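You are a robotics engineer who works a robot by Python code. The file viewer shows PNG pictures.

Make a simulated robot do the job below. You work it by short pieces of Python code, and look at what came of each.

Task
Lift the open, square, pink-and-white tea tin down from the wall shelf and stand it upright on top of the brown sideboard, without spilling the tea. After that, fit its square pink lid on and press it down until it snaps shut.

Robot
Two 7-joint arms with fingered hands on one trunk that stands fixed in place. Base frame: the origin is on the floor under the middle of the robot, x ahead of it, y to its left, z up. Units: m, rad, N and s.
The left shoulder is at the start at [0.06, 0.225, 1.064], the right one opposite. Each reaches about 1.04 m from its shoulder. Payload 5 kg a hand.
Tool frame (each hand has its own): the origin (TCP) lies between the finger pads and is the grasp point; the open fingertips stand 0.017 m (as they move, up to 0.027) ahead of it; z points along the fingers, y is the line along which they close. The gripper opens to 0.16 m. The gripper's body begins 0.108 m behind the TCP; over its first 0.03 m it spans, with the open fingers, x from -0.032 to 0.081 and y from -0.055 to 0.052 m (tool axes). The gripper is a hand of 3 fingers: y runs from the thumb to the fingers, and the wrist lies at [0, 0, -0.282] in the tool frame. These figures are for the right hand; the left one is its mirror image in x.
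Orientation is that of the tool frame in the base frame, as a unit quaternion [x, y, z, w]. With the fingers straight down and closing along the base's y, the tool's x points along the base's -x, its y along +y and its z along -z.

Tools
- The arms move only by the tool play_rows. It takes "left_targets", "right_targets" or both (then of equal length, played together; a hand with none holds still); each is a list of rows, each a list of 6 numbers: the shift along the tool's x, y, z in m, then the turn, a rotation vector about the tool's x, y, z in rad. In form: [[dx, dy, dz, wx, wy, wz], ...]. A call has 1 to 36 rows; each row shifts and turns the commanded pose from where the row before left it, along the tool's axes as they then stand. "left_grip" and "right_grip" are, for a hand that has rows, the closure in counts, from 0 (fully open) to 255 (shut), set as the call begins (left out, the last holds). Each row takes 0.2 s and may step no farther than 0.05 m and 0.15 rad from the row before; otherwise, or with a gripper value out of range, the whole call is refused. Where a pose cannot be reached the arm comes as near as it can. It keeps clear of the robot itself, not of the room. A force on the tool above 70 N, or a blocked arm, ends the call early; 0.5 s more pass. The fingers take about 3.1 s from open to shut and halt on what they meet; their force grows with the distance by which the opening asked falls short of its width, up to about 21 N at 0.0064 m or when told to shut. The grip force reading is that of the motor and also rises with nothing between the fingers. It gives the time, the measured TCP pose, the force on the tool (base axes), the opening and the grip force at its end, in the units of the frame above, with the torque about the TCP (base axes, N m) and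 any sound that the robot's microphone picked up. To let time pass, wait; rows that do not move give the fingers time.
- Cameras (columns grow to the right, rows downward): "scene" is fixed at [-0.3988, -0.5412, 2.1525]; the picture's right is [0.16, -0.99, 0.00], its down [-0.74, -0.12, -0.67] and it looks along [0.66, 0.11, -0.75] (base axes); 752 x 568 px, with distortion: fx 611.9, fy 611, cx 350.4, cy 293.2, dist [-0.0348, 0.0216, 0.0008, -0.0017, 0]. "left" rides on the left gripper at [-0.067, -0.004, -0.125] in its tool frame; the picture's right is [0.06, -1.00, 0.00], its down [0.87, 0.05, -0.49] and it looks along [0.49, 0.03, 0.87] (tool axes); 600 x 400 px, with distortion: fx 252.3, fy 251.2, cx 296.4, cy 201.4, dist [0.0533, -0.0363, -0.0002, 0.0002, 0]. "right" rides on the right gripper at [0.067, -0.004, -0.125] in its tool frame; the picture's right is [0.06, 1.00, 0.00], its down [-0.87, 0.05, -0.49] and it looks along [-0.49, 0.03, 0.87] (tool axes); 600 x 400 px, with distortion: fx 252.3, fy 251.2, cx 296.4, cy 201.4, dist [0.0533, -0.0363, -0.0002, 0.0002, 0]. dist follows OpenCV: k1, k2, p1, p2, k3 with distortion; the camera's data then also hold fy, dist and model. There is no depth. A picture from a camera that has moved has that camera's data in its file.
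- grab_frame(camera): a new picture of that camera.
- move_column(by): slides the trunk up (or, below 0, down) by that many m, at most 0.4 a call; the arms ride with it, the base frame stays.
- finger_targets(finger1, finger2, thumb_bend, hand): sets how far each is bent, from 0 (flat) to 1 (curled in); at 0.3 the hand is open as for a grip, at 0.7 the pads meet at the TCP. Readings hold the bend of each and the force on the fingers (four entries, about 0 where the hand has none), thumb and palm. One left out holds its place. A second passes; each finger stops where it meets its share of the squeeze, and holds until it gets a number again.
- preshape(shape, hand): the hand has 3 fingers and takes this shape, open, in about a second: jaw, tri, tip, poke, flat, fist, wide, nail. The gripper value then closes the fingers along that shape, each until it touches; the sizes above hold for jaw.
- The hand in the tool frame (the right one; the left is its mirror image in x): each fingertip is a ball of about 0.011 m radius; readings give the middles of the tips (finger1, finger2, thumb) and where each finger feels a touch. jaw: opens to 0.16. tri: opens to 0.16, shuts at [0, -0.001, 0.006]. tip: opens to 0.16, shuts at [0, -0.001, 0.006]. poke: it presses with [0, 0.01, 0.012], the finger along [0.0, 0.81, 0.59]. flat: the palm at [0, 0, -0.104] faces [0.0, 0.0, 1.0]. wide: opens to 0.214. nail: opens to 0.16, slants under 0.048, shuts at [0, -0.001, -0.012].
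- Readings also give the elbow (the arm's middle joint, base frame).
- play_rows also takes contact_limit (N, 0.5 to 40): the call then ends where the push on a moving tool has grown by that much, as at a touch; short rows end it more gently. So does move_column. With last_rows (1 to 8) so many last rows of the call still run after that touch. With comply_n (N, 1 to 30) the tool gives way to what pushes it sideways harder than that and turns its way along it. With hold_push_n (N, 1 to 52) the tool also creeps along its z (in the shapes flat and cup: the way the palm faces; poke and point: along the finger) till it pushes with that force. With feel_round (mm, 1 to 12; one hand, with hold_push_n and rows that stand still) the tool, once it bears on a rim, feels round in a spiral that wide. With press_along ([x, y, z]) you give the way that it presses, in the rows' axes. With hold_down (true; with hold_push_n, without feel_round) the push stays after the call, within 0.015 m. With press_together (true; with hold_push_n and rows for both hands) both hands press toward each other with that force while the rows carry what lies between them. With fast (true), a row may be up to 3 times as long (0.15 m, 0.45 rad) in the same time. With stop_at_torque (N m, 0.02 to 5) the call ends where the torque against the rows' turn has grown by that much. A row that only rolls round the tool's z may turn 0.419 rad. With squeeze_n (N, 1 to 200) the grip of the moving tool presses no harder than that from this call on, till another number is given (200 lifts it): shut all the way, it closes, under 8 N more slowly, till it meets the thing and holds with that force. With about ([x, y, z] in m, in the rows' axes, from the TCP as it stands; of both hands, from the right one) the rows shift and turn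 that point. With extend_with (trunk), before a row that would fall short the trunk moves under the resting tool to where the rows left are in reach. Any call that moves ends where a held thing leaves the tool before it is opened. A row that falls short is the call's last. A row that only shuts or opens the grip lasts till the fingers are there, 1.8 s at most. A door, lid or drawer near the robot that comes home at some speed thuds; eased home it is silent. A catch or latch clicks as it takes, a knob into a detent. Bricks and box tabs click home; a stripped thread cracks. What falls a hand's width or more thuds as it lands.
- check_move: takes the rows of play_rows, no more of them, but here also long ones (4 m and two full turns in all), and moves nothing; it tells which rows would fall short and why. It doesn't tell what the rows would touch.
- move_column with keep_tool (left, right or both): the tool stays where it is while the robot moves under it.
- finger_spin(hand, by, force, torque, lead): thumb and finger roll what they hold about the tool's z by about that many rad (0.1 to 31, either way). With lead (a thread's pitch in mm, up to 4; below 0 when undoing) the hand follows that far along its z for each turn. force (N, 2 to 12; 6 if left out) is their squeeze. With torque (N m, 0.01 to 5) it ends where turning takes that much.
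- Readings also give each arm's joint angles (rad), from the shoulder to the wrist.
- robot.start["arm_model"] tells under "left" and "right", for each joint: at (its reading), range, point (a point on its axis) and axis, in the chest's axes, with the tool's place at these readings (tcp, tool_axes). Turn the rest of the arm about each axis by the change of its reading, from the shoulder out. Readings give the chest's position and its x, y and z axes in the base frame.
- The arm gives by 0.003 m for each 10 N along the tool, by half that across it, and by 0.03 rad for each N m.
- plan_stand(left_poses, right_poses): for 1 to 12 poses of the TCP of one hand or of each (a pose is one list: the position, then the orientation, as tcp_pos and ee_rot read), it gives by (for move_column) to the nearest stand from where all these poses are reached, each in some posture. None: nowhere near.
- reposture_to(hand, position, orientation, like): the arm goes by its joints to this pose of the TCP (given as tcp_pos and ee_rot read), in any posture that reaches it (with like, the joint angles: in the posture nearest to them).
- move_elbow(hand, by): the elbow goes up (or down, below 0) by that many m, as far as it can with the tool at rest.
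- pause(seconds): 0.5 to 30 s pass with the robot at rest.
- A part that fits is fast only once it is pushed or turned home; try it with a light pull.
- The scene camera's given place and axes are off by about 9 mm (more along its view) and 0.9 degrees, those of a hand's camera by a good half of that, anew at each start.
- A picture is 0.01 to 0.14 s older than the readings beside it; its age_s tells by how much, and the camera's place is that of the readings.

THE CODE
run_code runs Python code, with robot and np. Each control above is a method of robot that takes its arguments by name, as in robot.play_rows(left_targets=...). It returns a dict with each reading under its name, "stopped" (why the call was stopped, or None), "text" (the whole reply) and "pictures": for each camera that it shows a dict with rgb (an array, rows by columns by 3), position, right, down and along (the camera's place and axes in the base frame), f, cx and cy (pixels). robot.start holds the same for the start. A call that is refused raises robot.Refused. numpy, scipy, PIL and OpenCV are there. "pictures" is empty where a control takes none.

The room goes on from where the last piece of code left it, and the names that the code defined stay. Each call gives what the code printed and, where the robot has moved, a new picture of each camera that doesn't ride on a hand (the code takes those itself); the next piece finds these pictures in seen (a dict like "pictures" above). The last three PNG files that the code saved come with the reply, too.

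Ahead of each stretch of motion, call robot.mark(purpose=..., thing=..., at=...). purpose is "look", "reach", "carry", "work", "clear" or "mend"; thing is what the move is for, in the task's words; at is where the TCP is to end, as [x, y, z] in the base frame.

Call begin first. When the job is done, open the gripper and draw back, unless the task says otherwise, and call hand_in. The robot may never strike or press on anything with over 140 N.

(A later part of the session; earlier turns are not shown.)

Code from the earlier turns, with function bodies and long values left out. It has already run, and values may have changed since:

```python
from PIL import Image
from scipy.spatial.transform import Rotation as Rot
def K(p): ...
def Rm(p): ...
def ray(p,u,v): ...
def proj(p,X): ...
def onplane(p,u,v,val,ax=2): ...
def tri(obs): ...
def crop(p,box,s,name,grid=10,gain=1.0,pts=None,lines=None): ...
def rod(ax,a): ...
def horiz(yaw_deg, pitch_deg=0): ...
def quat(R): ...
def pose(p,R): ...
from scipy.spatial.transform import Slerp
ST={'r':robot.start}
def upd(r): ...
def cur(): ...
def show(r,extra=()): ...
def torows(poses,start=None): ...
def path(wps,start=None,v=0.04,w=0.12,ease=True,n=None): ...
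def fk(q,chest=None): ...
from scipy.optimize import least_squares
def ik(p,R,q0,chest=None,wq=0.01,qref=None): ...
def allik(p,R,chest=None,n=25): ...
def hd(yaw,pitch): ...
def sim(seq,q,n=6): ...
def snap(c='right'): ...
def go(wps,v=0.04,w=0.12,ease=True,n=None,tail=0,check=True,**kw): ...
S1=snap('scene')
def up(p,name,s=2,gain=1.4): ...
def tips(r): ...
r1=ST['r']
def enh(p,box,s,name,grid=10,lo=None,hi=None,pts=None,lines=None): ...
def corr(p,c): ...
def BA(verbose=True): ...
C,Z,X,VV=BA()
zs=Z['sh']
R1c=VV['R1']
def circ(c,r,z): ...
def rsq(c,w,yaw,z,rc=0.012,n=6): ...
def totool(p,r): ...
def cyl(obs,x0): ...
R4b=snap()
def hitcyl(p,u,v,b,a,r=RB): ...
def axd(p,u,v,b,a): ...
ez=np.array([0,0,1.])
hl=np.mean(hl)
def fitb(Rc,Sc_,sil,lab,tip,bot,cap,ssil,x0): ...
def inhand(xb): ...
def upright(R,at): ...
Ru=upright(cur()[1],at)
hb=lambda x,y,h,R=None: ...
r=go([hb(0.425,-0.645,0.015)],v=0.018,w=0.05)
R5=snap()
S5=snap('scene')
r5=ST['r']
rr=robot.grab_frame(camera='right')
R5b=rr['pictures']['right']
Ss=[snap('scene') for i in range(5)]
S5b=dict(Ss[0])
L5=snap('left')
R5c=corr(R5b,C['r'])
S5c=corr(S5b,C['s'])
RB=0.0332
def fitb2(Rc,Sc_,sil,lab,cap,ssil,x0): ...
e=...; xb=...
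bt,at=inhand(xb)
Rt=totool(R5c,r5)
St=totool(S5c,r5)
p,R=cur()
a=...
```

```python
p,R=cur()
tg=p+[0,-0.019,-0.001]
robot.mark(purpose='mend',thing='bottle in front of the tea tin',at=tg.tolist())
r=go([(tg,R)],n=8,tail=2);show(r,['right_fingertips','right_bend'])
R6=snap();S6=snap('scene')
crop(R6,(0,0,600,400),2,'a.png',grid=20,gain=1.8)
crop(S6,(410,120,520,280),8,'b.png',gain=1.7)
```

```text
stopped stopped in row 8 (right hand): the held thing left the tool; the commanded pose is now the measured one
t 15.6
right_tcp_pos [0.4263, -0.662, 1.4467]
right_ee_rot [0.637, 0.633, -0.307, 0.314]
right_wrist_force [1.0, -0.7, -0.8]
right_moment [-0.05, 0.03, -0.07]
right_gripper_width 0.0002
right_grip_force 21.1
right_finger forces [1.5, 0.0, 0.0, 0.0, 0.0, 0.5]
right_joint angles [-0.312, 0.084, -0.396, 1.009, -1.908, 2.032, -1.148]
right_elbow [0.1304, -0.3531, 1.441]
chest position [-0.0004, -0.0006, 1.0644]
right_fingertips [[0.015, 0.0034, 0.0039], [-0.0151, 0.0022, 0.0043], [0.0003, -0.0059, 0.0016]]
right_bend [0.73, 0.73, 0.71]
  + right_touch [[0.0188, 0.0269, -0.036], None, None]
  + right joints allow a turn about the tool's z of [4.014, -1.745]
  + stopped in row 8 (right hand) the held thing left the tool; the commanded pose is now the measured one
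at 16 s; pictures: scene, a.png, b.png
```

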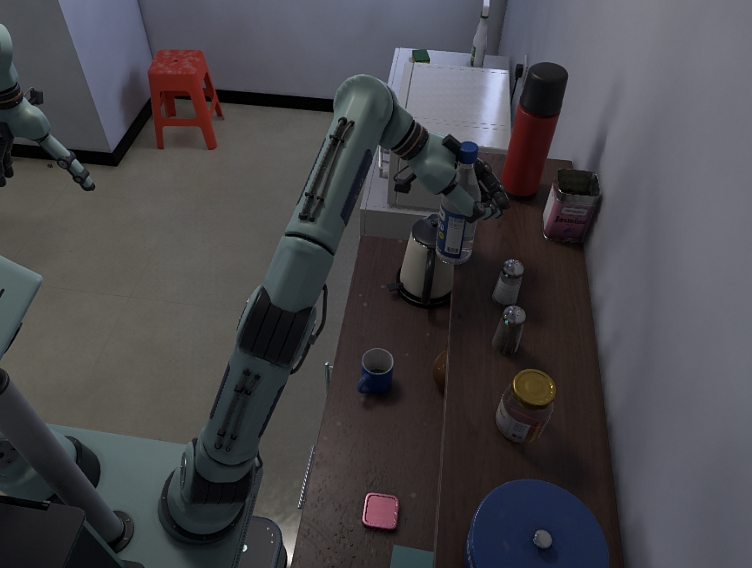

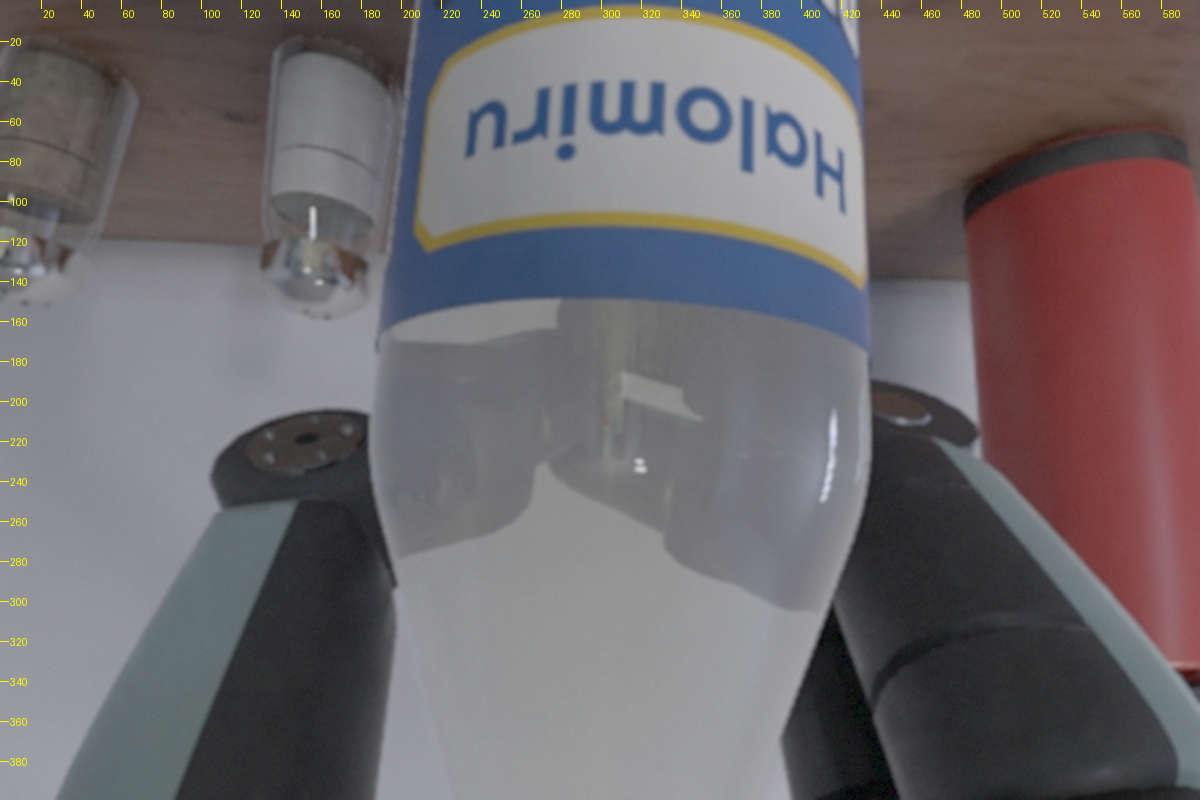

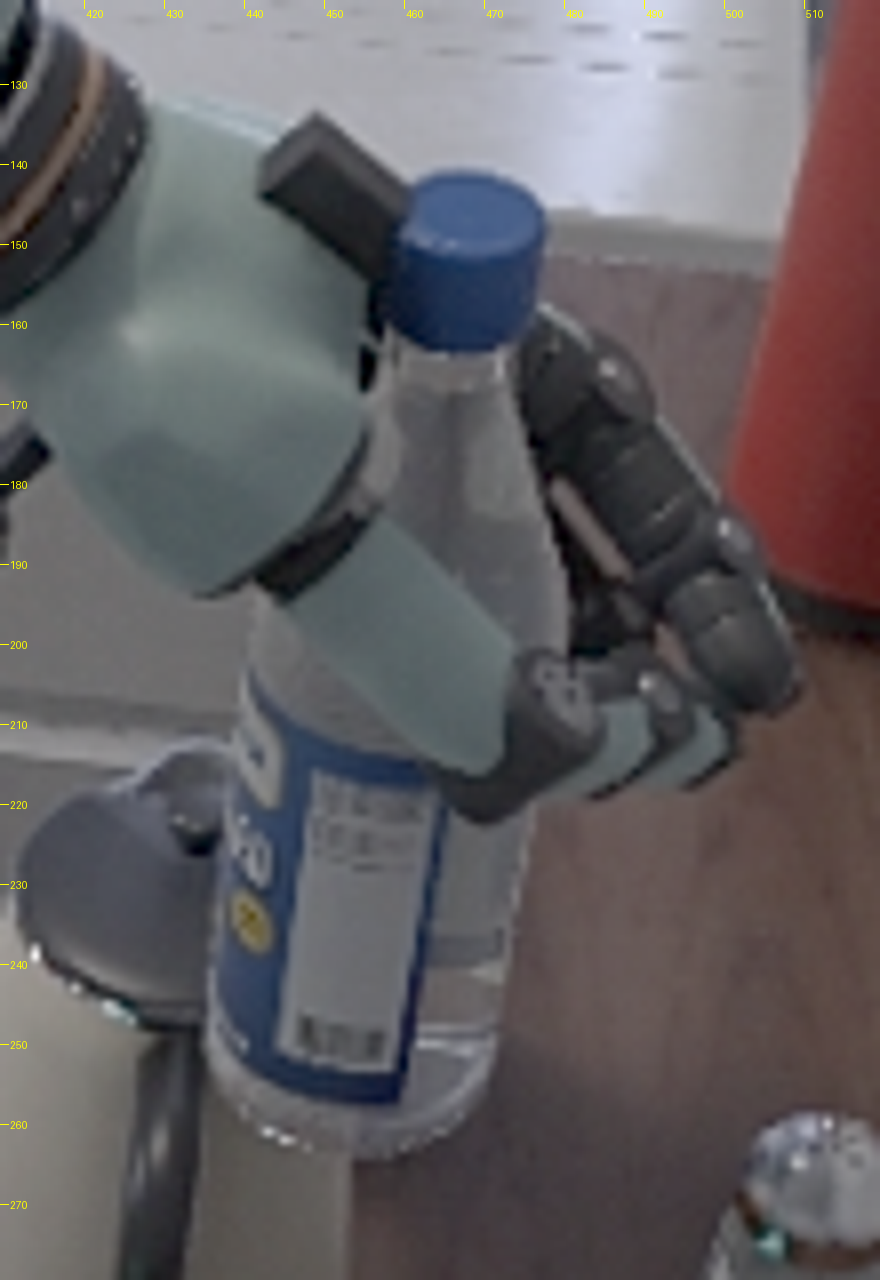

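```python
r6=ST['r']
R6c=corr(R6,C['r']);S6c=corr(S6,C['s'])
xb,e=fitb2(R6c,S6c,[(204,20),(429,20),(188.5,165),(435,170)],[(240,152),(300,148),(380,156)],(468.3,146.3),[(435.2,245),(472,245),(437.5,215),(477,215)],[.43,-.61,zs,0,.1])
print(xb,e,np.degrees(np.arctan(xb[3:])),'zs',zs)
bt,at=inhand(xb);print(bt,at)
prof=lambda h:np.interp(h,[0,0.127,0.144,0.159,0.176,0.193,0.207,0.215,0.218,0.238],[.0332,.0330,.030,.026,.0208,.0155,.0135,.0135,.015,.015])
def gap(w_,b,a,rad=0):
    d=np.atleast_2d(w_)-b;h=d@a;rr=np.linalg.norm(d-np.outer(h,a),axis=1)
    hh=np.linspace(0,0.238,120);D=np.sqrt((h[:,None]-hh)**2+(rr[:,None]-prof(hh))**2).min(1)
    return np.where((rr<prof(h))&(h>0)&(h<.238),-D,D)-rad
for name,rr_,x_ in [('5',r5,np.array([0.4295,-0.6067,1.3271,-0.0042,0.0948])),('6',r6,xb)]:
    p=np.array(rr_['right_tcp_pos']);R=Rot.from_quat(rr_['right_ee_rot']).as_matrix();a=np.array([x_[3],x_[4],1]);a/=np.linalg.norm(a)
    print(name,'box',gap(p+np.array([[x,0,-0.104] for x in [0,-.01,-.015,-.02,-.025,-.03]])@R.T,x_[:3],a),'cyl',gap(p+R@np.array([0,0,-.136]),x_[:3],a,0.032))
crop(S5b,(380,110,500,220),9,'b.png',gain=1.7,pts=proj(S5c,np.array(r5['right_tcp_pos'])+np.array([[x,y,-0.104] for x in [0,-.02] for y in [-.04,0,.04]])@Rot.from_quat(r5['right_ee_rot']).as_matrix().T))
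crop(S1,(280,80,430,210),8,'a.png',gain=1.7,pts=proj(corr(S1,C['s']),np.array(r1['right_tcp_pos'])+np.array([[x,y,-0.104] for x in [0.02,0,-.02] for y in [-.04,0,.04]])@Rot.from_quat(r1['right_ee_rot']).as_matrix().T))
```

```text
[ 0.4264 -0.6058  1.3267 -0.0028  0.0232] [ 0.5  0.7  0.6  0.5 -0.1 -0.1  0.1 -0.8  0.6  0.4  0.1 -0.7  0.1] [-0.1625  1.3292] zs 1.3285636053012482
[ 0.1292 -0.0013  0.0293] [-0.7748  0.0085 -0.6322]
5 box [ 0.0073  0.0027 -0.0005 -0.003  -0.006  -0.0092] cyl [0.002]
6 box [ 0.0033 -0.0006 -0.003  -0.0056 -0.0082 -0.0109] cyl [0.0002]
at 16 s; pictures: b.png, a.png
```

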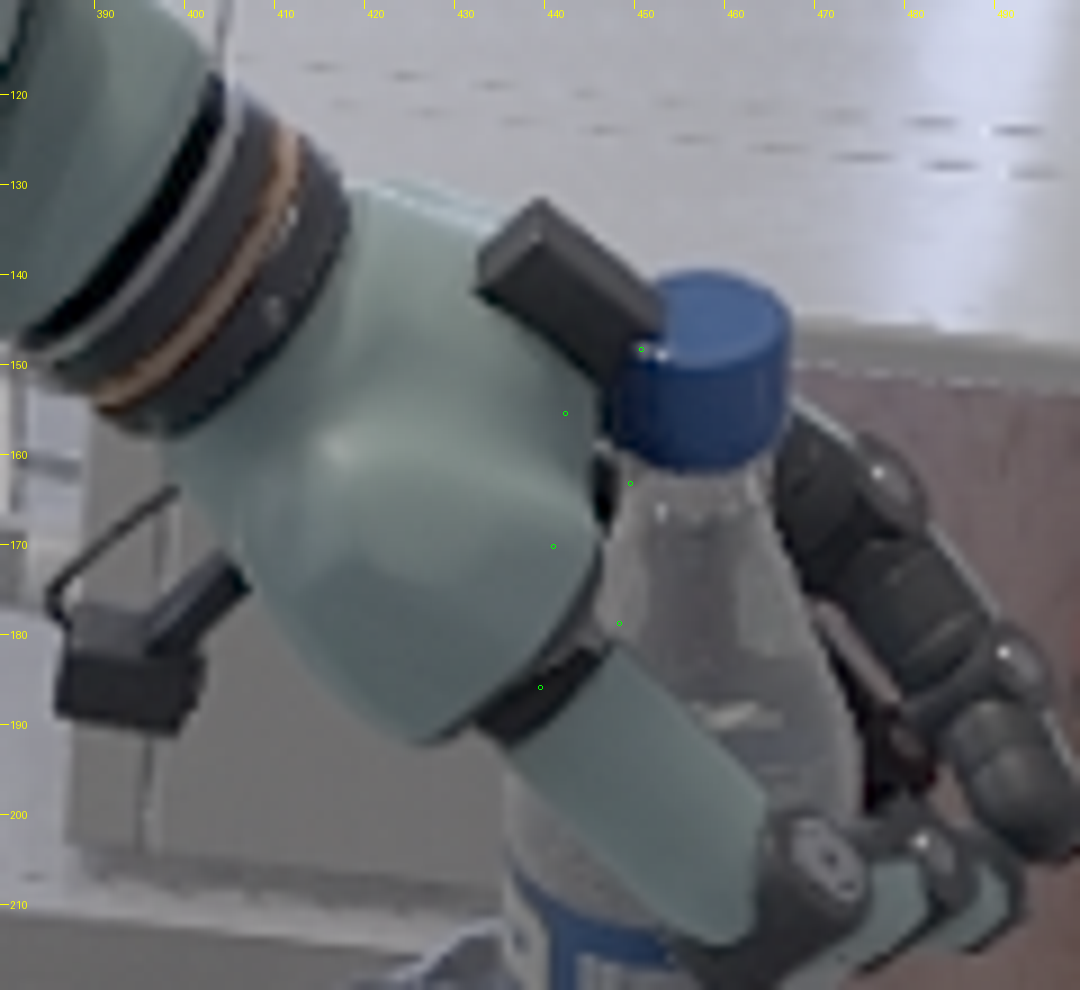

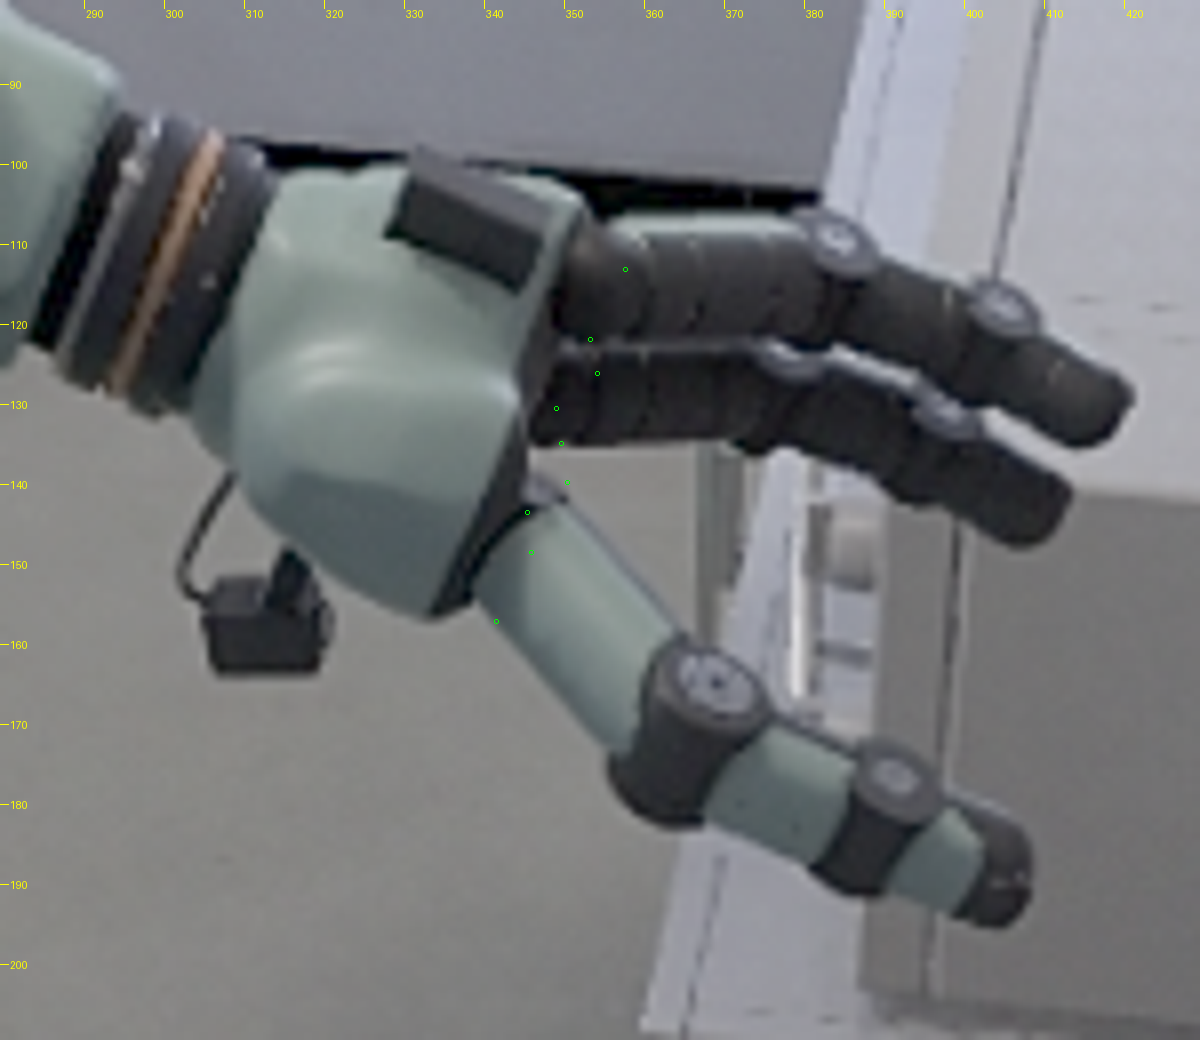

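```python
p,R=cur()
Cc=p+R@np.array([0,0,-.136]);b6=xb[:3].copy();a6=np.array([xb[3],xb[4],1]);a6/=np.linalg.norm(a6)
R0h=hd(-90,0)
sl=Slerp([0,1],Rot.from_matrix([R,R0h]))
from scipy.optimize import brentq
N=24;ps=[]
for i in range(1,N+1):
    s=i/N;s=s*s*(3-2*s)*.6+s*.4
    zc=Cc[2]+s*(zs+0.106-Cc[2])
    yc=brentq(lambda y:gap(np.array([Cc[0],y,zc]),b6,a6,0.032)[0]-0.0005,-0.57,-0.5)
    Q=sl(s).as_matrix();ps.append((np.array([Cc[0]+s*(0.4265-Cc[0]),yc,zc])+Q@np.array([0,0,.136]),Q))
# clearance of loosened fingers
for q,Q in ps[::4]+[ps[-1]]:
    fp=np.array([[x,sg*y,z] for x,sg in [(.015,1),(-.015,1),(0,-1)] for y,z in [(.047,-.09),(.063,-.054),(.052,-.035),(.042,-.016),(.033,.006)]])
    print(q,gap(q+fp@Q.T,b6,a6,0.012).min().round(4))
rows=torows(ps);print(robot.check_move(right_targets=rows)['text'])
robot.mark(purpose='mend',thing='bottle in front of the tea tin',at=ps[-1][0].tolist())
r=robot.play_rows(right_targets=[[0.]*6]*2+rows[:12],right_grip=185,contact_limit=8);show(r,['right_fingertips','right_bend'])
R7=snap();S7=snap('scene');psA=ps
crop(R7,(0,0,600,400),2,'a.png',grid=20,gain=1.8)
crop(S7,(410,120,520,280),8,'b.png',gain=1.7)
```

```text
[ 0.4263 -0.6625  1.4462] 0.0116
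[ 0.4263 -0.6661  1.4434] 0.0107
[ 0.4263 -0.6691  1.4402] 0.0084
[ 0.4263 -0.6709  1.4377] 0.0067
[ 0.4264 -0.672   1.436 ] 0.0058
[ 0.4265 -0.6734  1.435 ] 0.0056
[ 0.4265 -0.6737  1.4346] 0.0055
every row is in reach
right fingertips at the last pose, as now bent (base frame): [[0.429, -0.678, 1.42], [0.429, -0.678, 1.45], [0.42, -0.675, 1.435]]
stopped None
t 20.4
right_tcp_pos [0.4273, -0.6726, 1.4379]
right_ee_rot [0.578, 0.574, -0.409, 0.411]
right_wrist_force [-0.4, 0.2, 0.4]
right_moment [0.02, -0.01, 0.0]
right_gripper_width 0.0432
right_grip_force 0.1
right_finger forces [0.0, 0.0, 0.0, 0.0, 0.0, 0.5]
right_joint angles [-0.347, -0.035, -0.358, 1.435, -2.204, 1.892, -0.768]
right_elbow [0.0859, -0.3693, 1.4398]
chest position [-0.0005, -0.0007, 1.0644]
right_fingertips [[0.0155, 0.0319, 0.0064], [-0.015, 0.0316, 0.0055], [0.0006, -0.0331, 0.0048]]
right_bend [0.59, 0.59, 0.59]
  + right joints allow a turn about the tool's z of [3.665, -2.094]
at 21 s; pictures: scene, a.png, b.png
```

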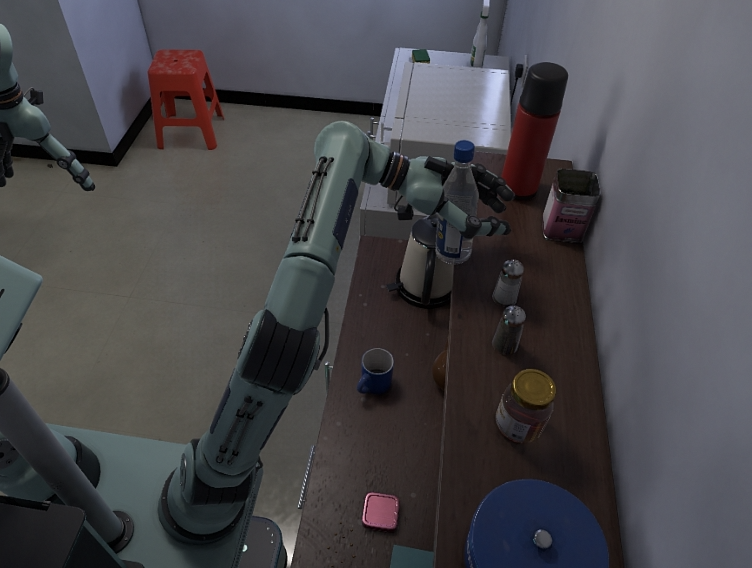

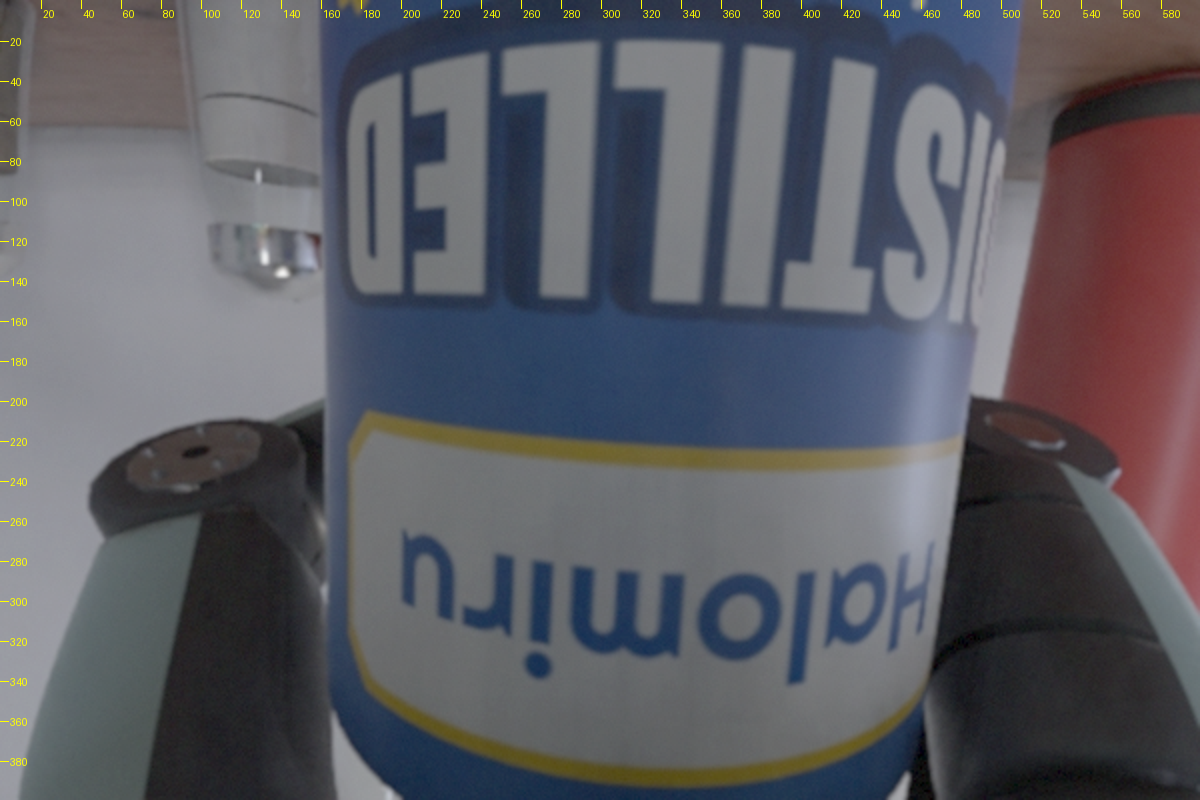

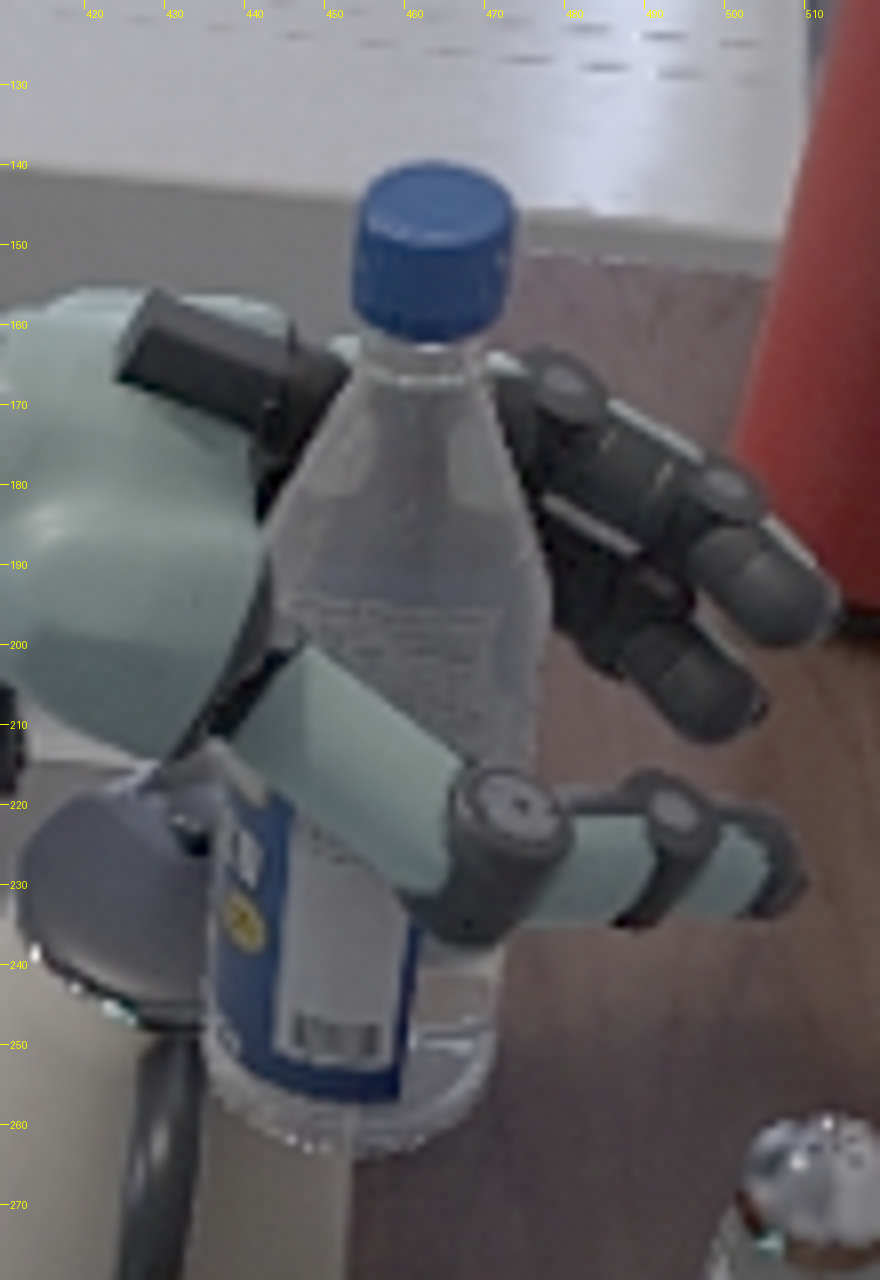

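```python
R7c=corr(R7,C['r']);S7c=corr(S7,C['s'])
def fitb3(Rc,Sc_,sil,cap,ssil,x0):
    def f(x):
        b=np.array([x[0],x[1],1.3275]);a=np.array([x[2],x[3],1]);a/=np.linalg.norm(a)
        o=[axd(Rc,u,v,b,a)-0.0335 for u,v in sil]+[(axd(Sc_,u,v,b,a)-RB)*.5 for u,v in ssil]
        return np.r_[np.array(o)*1000,(proj(Sc_,b+a*(X['cap'][2]-zs))[0]-cap)*1.0]
    s=least_squares(f,x0);x=s.x;return np.array([x[0],x[1],1.3275,x[2],x[3]]),s.fun.round(1)
xb,e=fitb3(R7c,S7c,[(160,20),(507,20),(162,250),(165,340),(486,170),(465,330)],(464.2,145.2),[(434.8,245),(471.7,245)],[.43,-.61,0,.05])
print(xb,e,np.degrees(np.arctan(xb[3:])))
p,R=cur();a=np.array([xb[3],xb[4],1]);a/=np.linalg.norm(a)
print('cyl gap',gap(p+R@np.array([0,0,-.136]),xb[:3],a,0.032))
ps=[(q+np.array([0,-min(1,(i+1)/5)*0.0045,0]),Q) for i,(q,Q) in enumerate(psA[12:])]
robot.mark(purpose='mend',thing='bottle in front of the tea tin',at=ps[-1][0].tolist())
r=robot.play_rows(right_targets=torows(ps),contact_limit=8);show(r,['right_fingertips','right_bend'])
R8=snap();S8=snap('scene')
crop(R8,(0,0,600,400),2,'a.png',grid=20,gain=1.8)
crop(S8,(410,120,520,280),8,'b.png',gain=1.7)
```

```text
[ 0.4291 -0.6061  1.3275 -0.0055  0.0513] [ 0.2  0.1  0.5  0.   0.2  0.7 -0.5  0.6 -0.5 -0.2] [-0.3176  2.9356]
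cyl gap [-0.0052]
stopped None
t 23.3
right_tcp_pos [0.4245, -0.6756, 1.4356]
right_ee_rot [-0.501, -0.499, 0.501, -0.499]
right_wrist_force [-0.5, 2.0, 0.9]
right_moment [0.02, -0.01, -0.06]
right_gripper_width 0.0435
right_grip_force 0.1
right_finger forces [0.2, 0.8, 0.0, 0.1, 0.0, 0.1]
right_joint angles [-0.304, -0.073, -0.361, 1.738, -2.557, 1.89, -0.494]
right_elbow [0.072, -0.3722, 1.4383]
chest position [-0.0005, -0.0005, 1.0644]
right_fingertips [[0.0142, 0.0327, 0.0062], [-0.0146, 0.0331, 0.006], [0.0006, -0.0331, 0.0048]]
right_bend [0.59, 0.59, 0.59]
  + right_touch [None, [-0.0147, 0.0312, -0.0911], None]
  + right joints allow a turn about the tool's z of [3.491, -2.443]
at 23 s; pictures: scene, a.png, b.png
```

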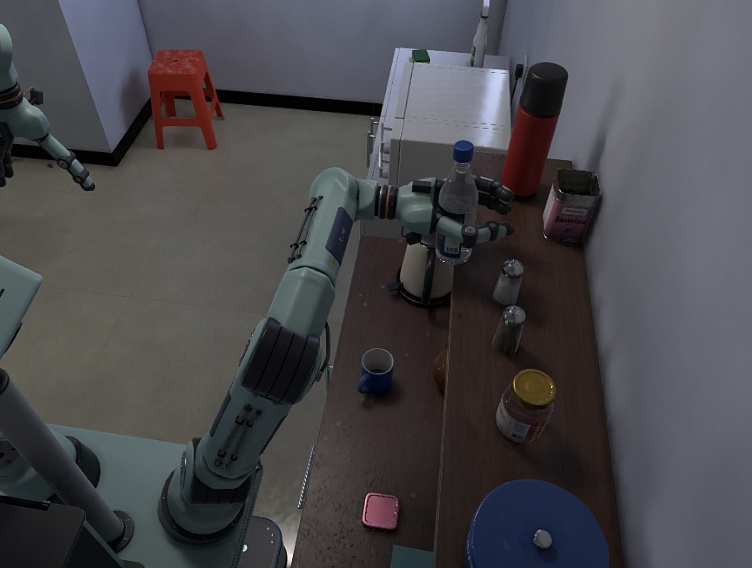

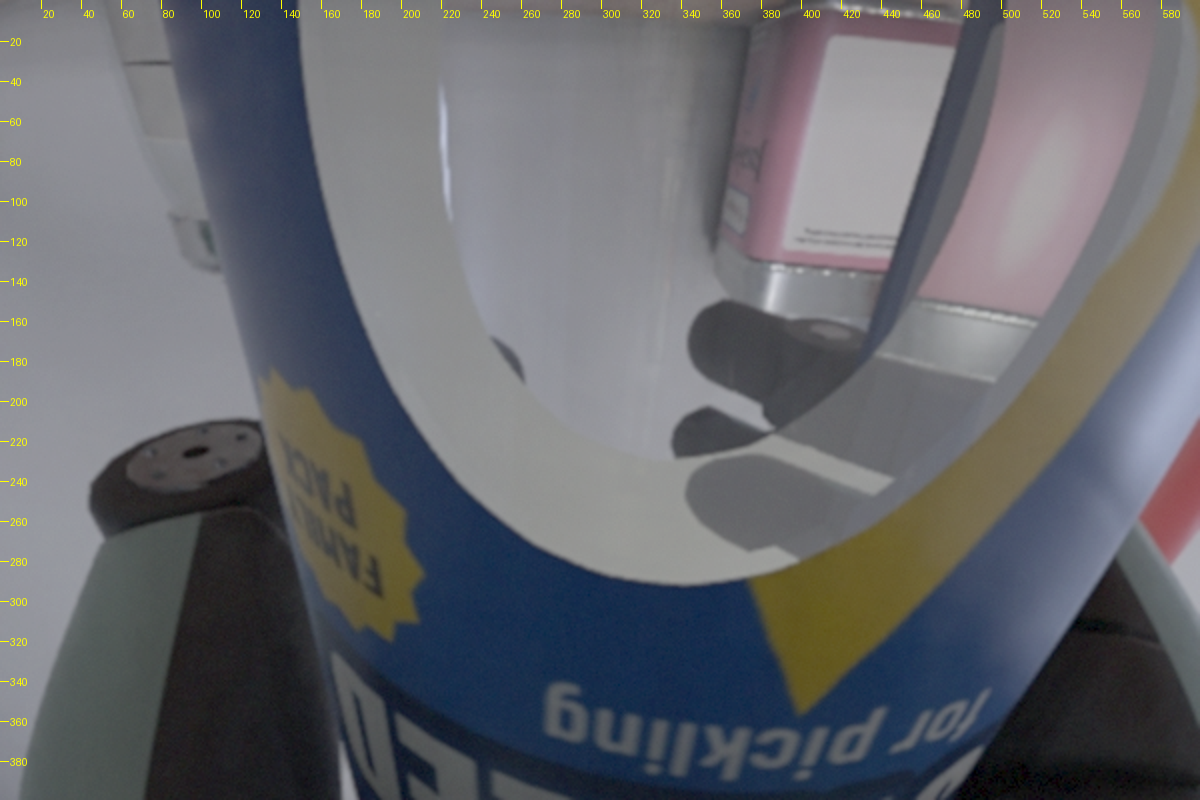

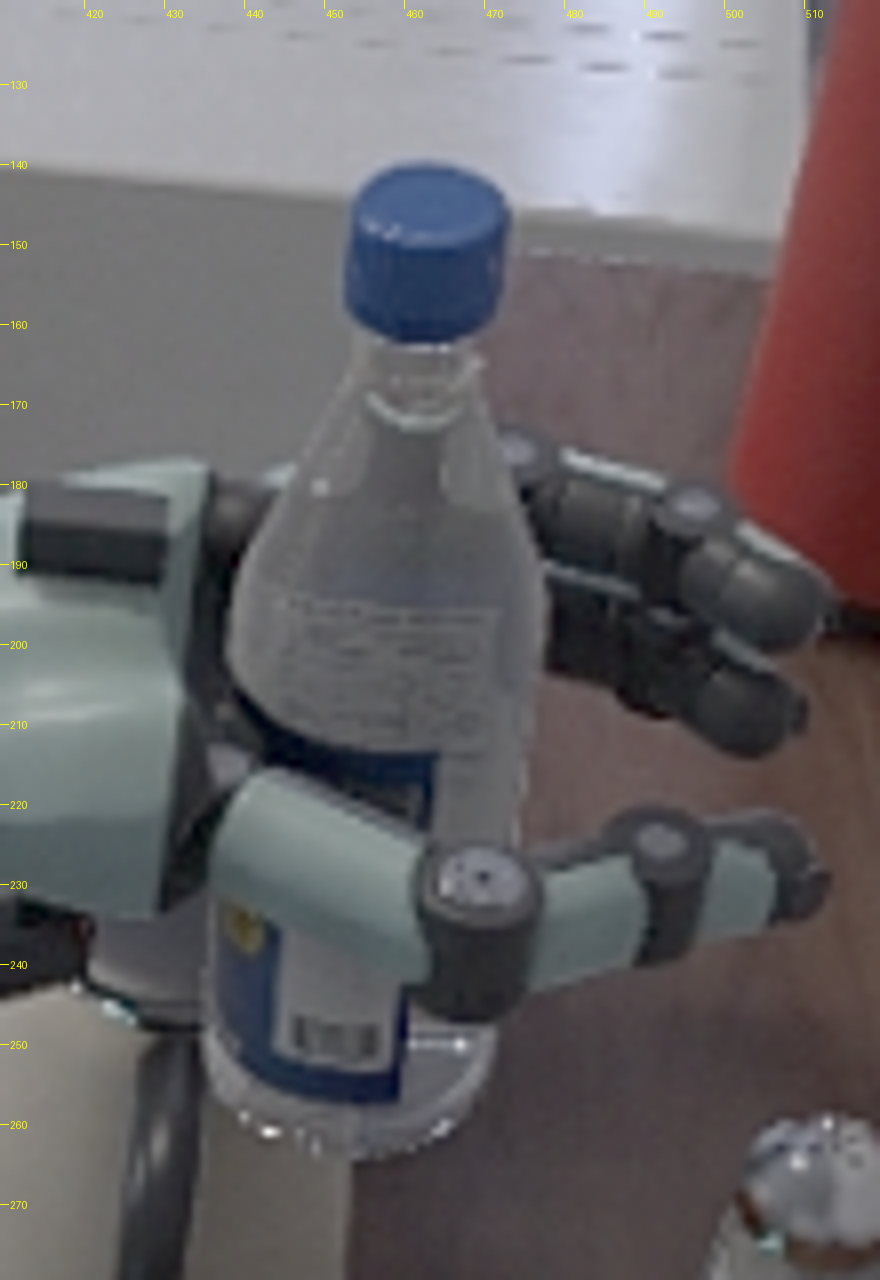

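```python
tg=np.array([0.4285,-0.6815,1.4335])
robot.mark(purpose='mend',thing='bottle in front of the tea tin',at=tg.tolist())
r=go([(tg,R0h)],n=3,ease=False,contact_limit=8);show(r,['right_fingertips','right_bend'])
r=robot.finger_targets(finger1=0.9,finger2=0.9,thumb_bend=0.9,hand='right');show(r,['right_fingertips','right_bend'])
R9=snap();S9=snap('scene')
crop(R9,(0,0,600,400),2,'a.png',grid=20,gain=1.8)
crop(S9,(410,120,520,280),8,'b.png',gain=1.7)
```

```text
stopped None
t 24.4
right_tcp_pos [0.4283, -0.6818, 1.4349]
right_ee_rot [0.499, 0.5, -0.5, 0.5]
right_wrist_force [-0.3, 0.8, 0.4]
right_moment [0.05, 0.02, 0.03]
right_gripper_width 0.0437
right_grip_force 0.1
right_finger forces [0.0, 0.1, 0.0, 0.1, 0.8, 0.1]
right_joint angles [-0.297, -0.065, -0.375, 1.728, -2.543, 1.857, -0.473]
right_elbow [0.0749, -0.3739, 1.4406]
chest position [-0.0006, -0.0006, 1.0644]
right_fingertips [[0.0142, 0.0327, 0.0062], [-0.0146, 0.0331, 0.006], [0.0006, -0.0331, 0.0048]]
right_bend [0.59, 0.59, 0.59]
  + right_touch [None, None, [-0.0005, -0.0286, -0.094]]
  + right joints allow a turn about the tool's z of [3.491, -2.443]
stopped None
t 25.6
right_tcp_pos [0.4288, -0.6817, 1.4349]
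right_ee_rot [0.498, 0.502, -0.498, 0.502]
right_wrist_force [-0.4, 0.5, -0.2]
right_moment [0.02, 0.01, 0.02]
right_gripper_width 0.0133
right_grip_force 12.9
right_finger forces [6.1, 6.4, 0.1, 0.0, 12.9, 0.8]
right_joint angles [-0.297, -0.066, -0.375, 1.731, -2.541, 1.854, -0.471]
right_elbow [0.0734, -0.3696, 1.4389]
chest position [-0.0006, -0.0006, 1.0644]
right_fingertips [[0.0153, -0.0045, -0.0089], [-0.0151, -0.0052, -0.0092], [0.0007, -0.0239, 0.0066]]
right_bend [0.79, 0.79, 0.65]
  + left_mean force [0.15, -0.01, -0.01]
  + right_mean force [-1.15, 0.21, 0.41]
  + right_touch [[0.0154, 0.0302, -0.0801], [-0.0152, 0.0306, -0.0801], [0.0002, -0.0308, -0.0881]]
at 26 s; pictures: scene, a.png, b.png
```

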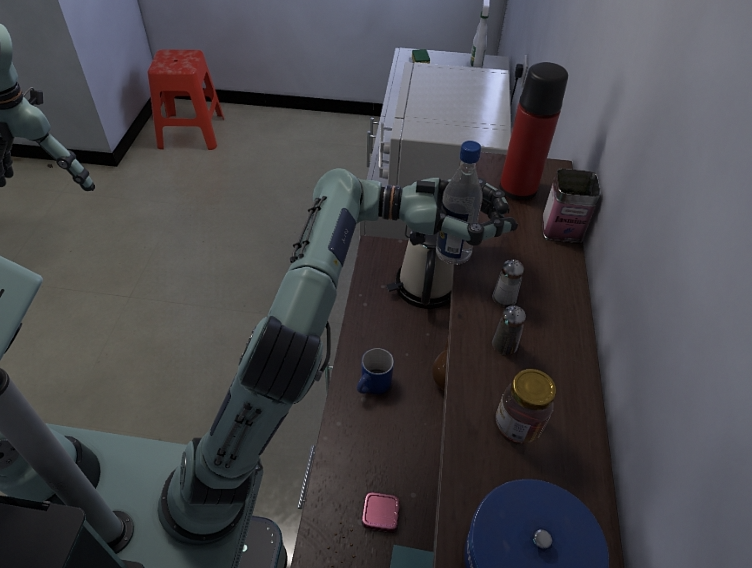

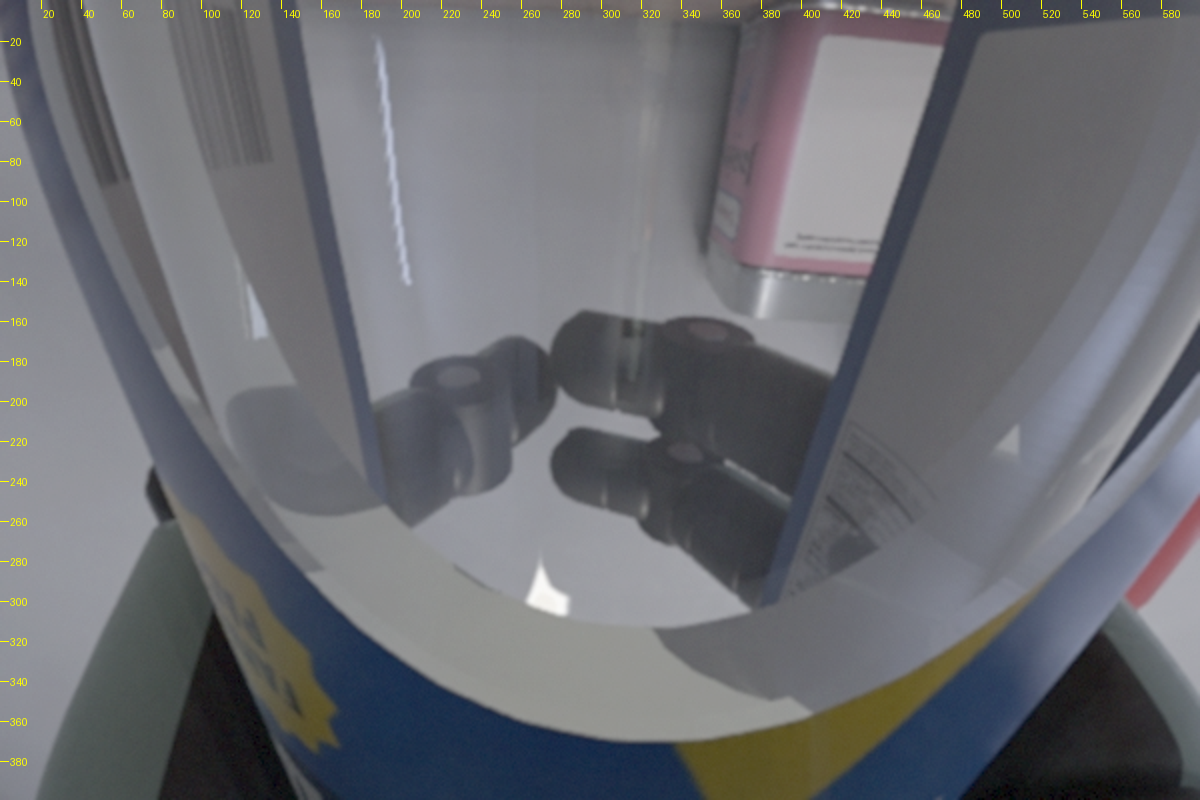

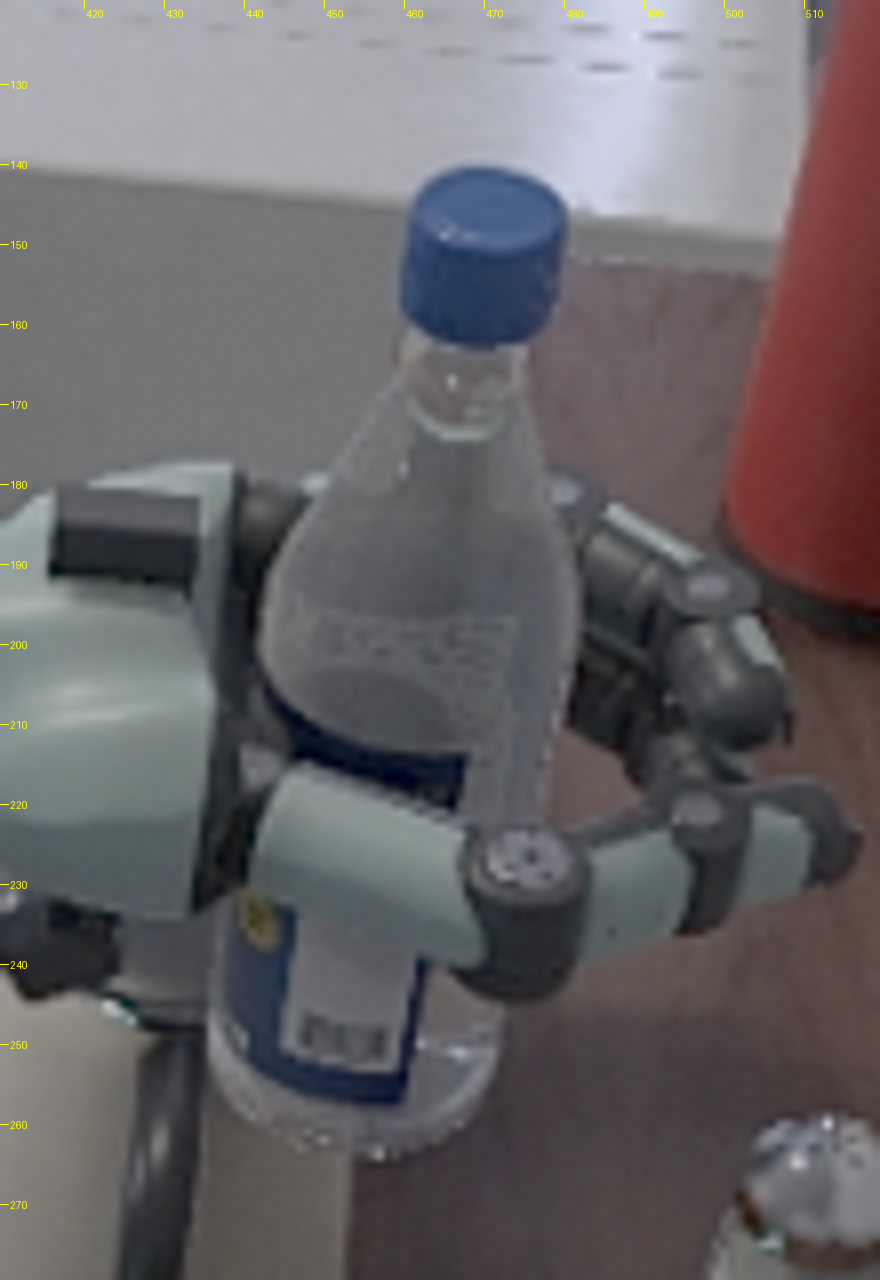

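```python
p9,_=cur();r9=ST['r']
robot.mark(purpose='mend',thing='bottle in front of the tea tin',at=(p9+[0,-0.04,0.006]).tolist())
r=go([(p9+[0,-0.001,0.007],R0h)],n=4,tail=3);show(r,['right_fingertips','right_bend'])
R10=snap();S10=snap('scene')
Image.fromarray(np.hstack([R9['rgb'],R10['rgb']])).save('a.png')
crop(S10,(410,120,520,280),8,'b.png',gain=1.7)
```

```text
stopped None
t 27.9
right_tcp_pos [0.4296, -0.6837, 1.4413]
right_ee_rot [-0.499, -0.497, 0.504, -0.5]
right_wrist_force [-0.9, -0.2, -7.6]
right_moment [-0.62, -0.01, -0.01]
right_gripper_width 0.0173
right_grip_force 35.1
right_finger forces [17.4, 16.9, 0.0, 0.1, 35.8, 0.8]
right_joint angles [-0.295, -0.059, -0.372, 1.707, -2.546, 1.862, -0.492]
right_elbow [0.0772, -0.3739, 1.4373]
chest position [-0.0002, -0.0011, 1.0644]
right_fingertips [[0.0156, -0.0143, -0.0206], [-0.0145, -0.0146, -0.0203], [0.0003, -0.0276, 0.0061]]
right_bend [0.85, 0.85, 0.38]
  + left_mean force [-0.1, 0.19, -0.01]
  + right_mean force [0.08, 0.03, -8.23]
  + right_touch [[0.0146, 0.0296, -0.0745], [-0.0154, 0.0308, -0.074], [0.0001, -0.0322, -0.0861]]
  + right joints allow a turn about the tool's z of [3.491, -2.443]
at 28 s; pictures: scene, a.png, b.png
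```

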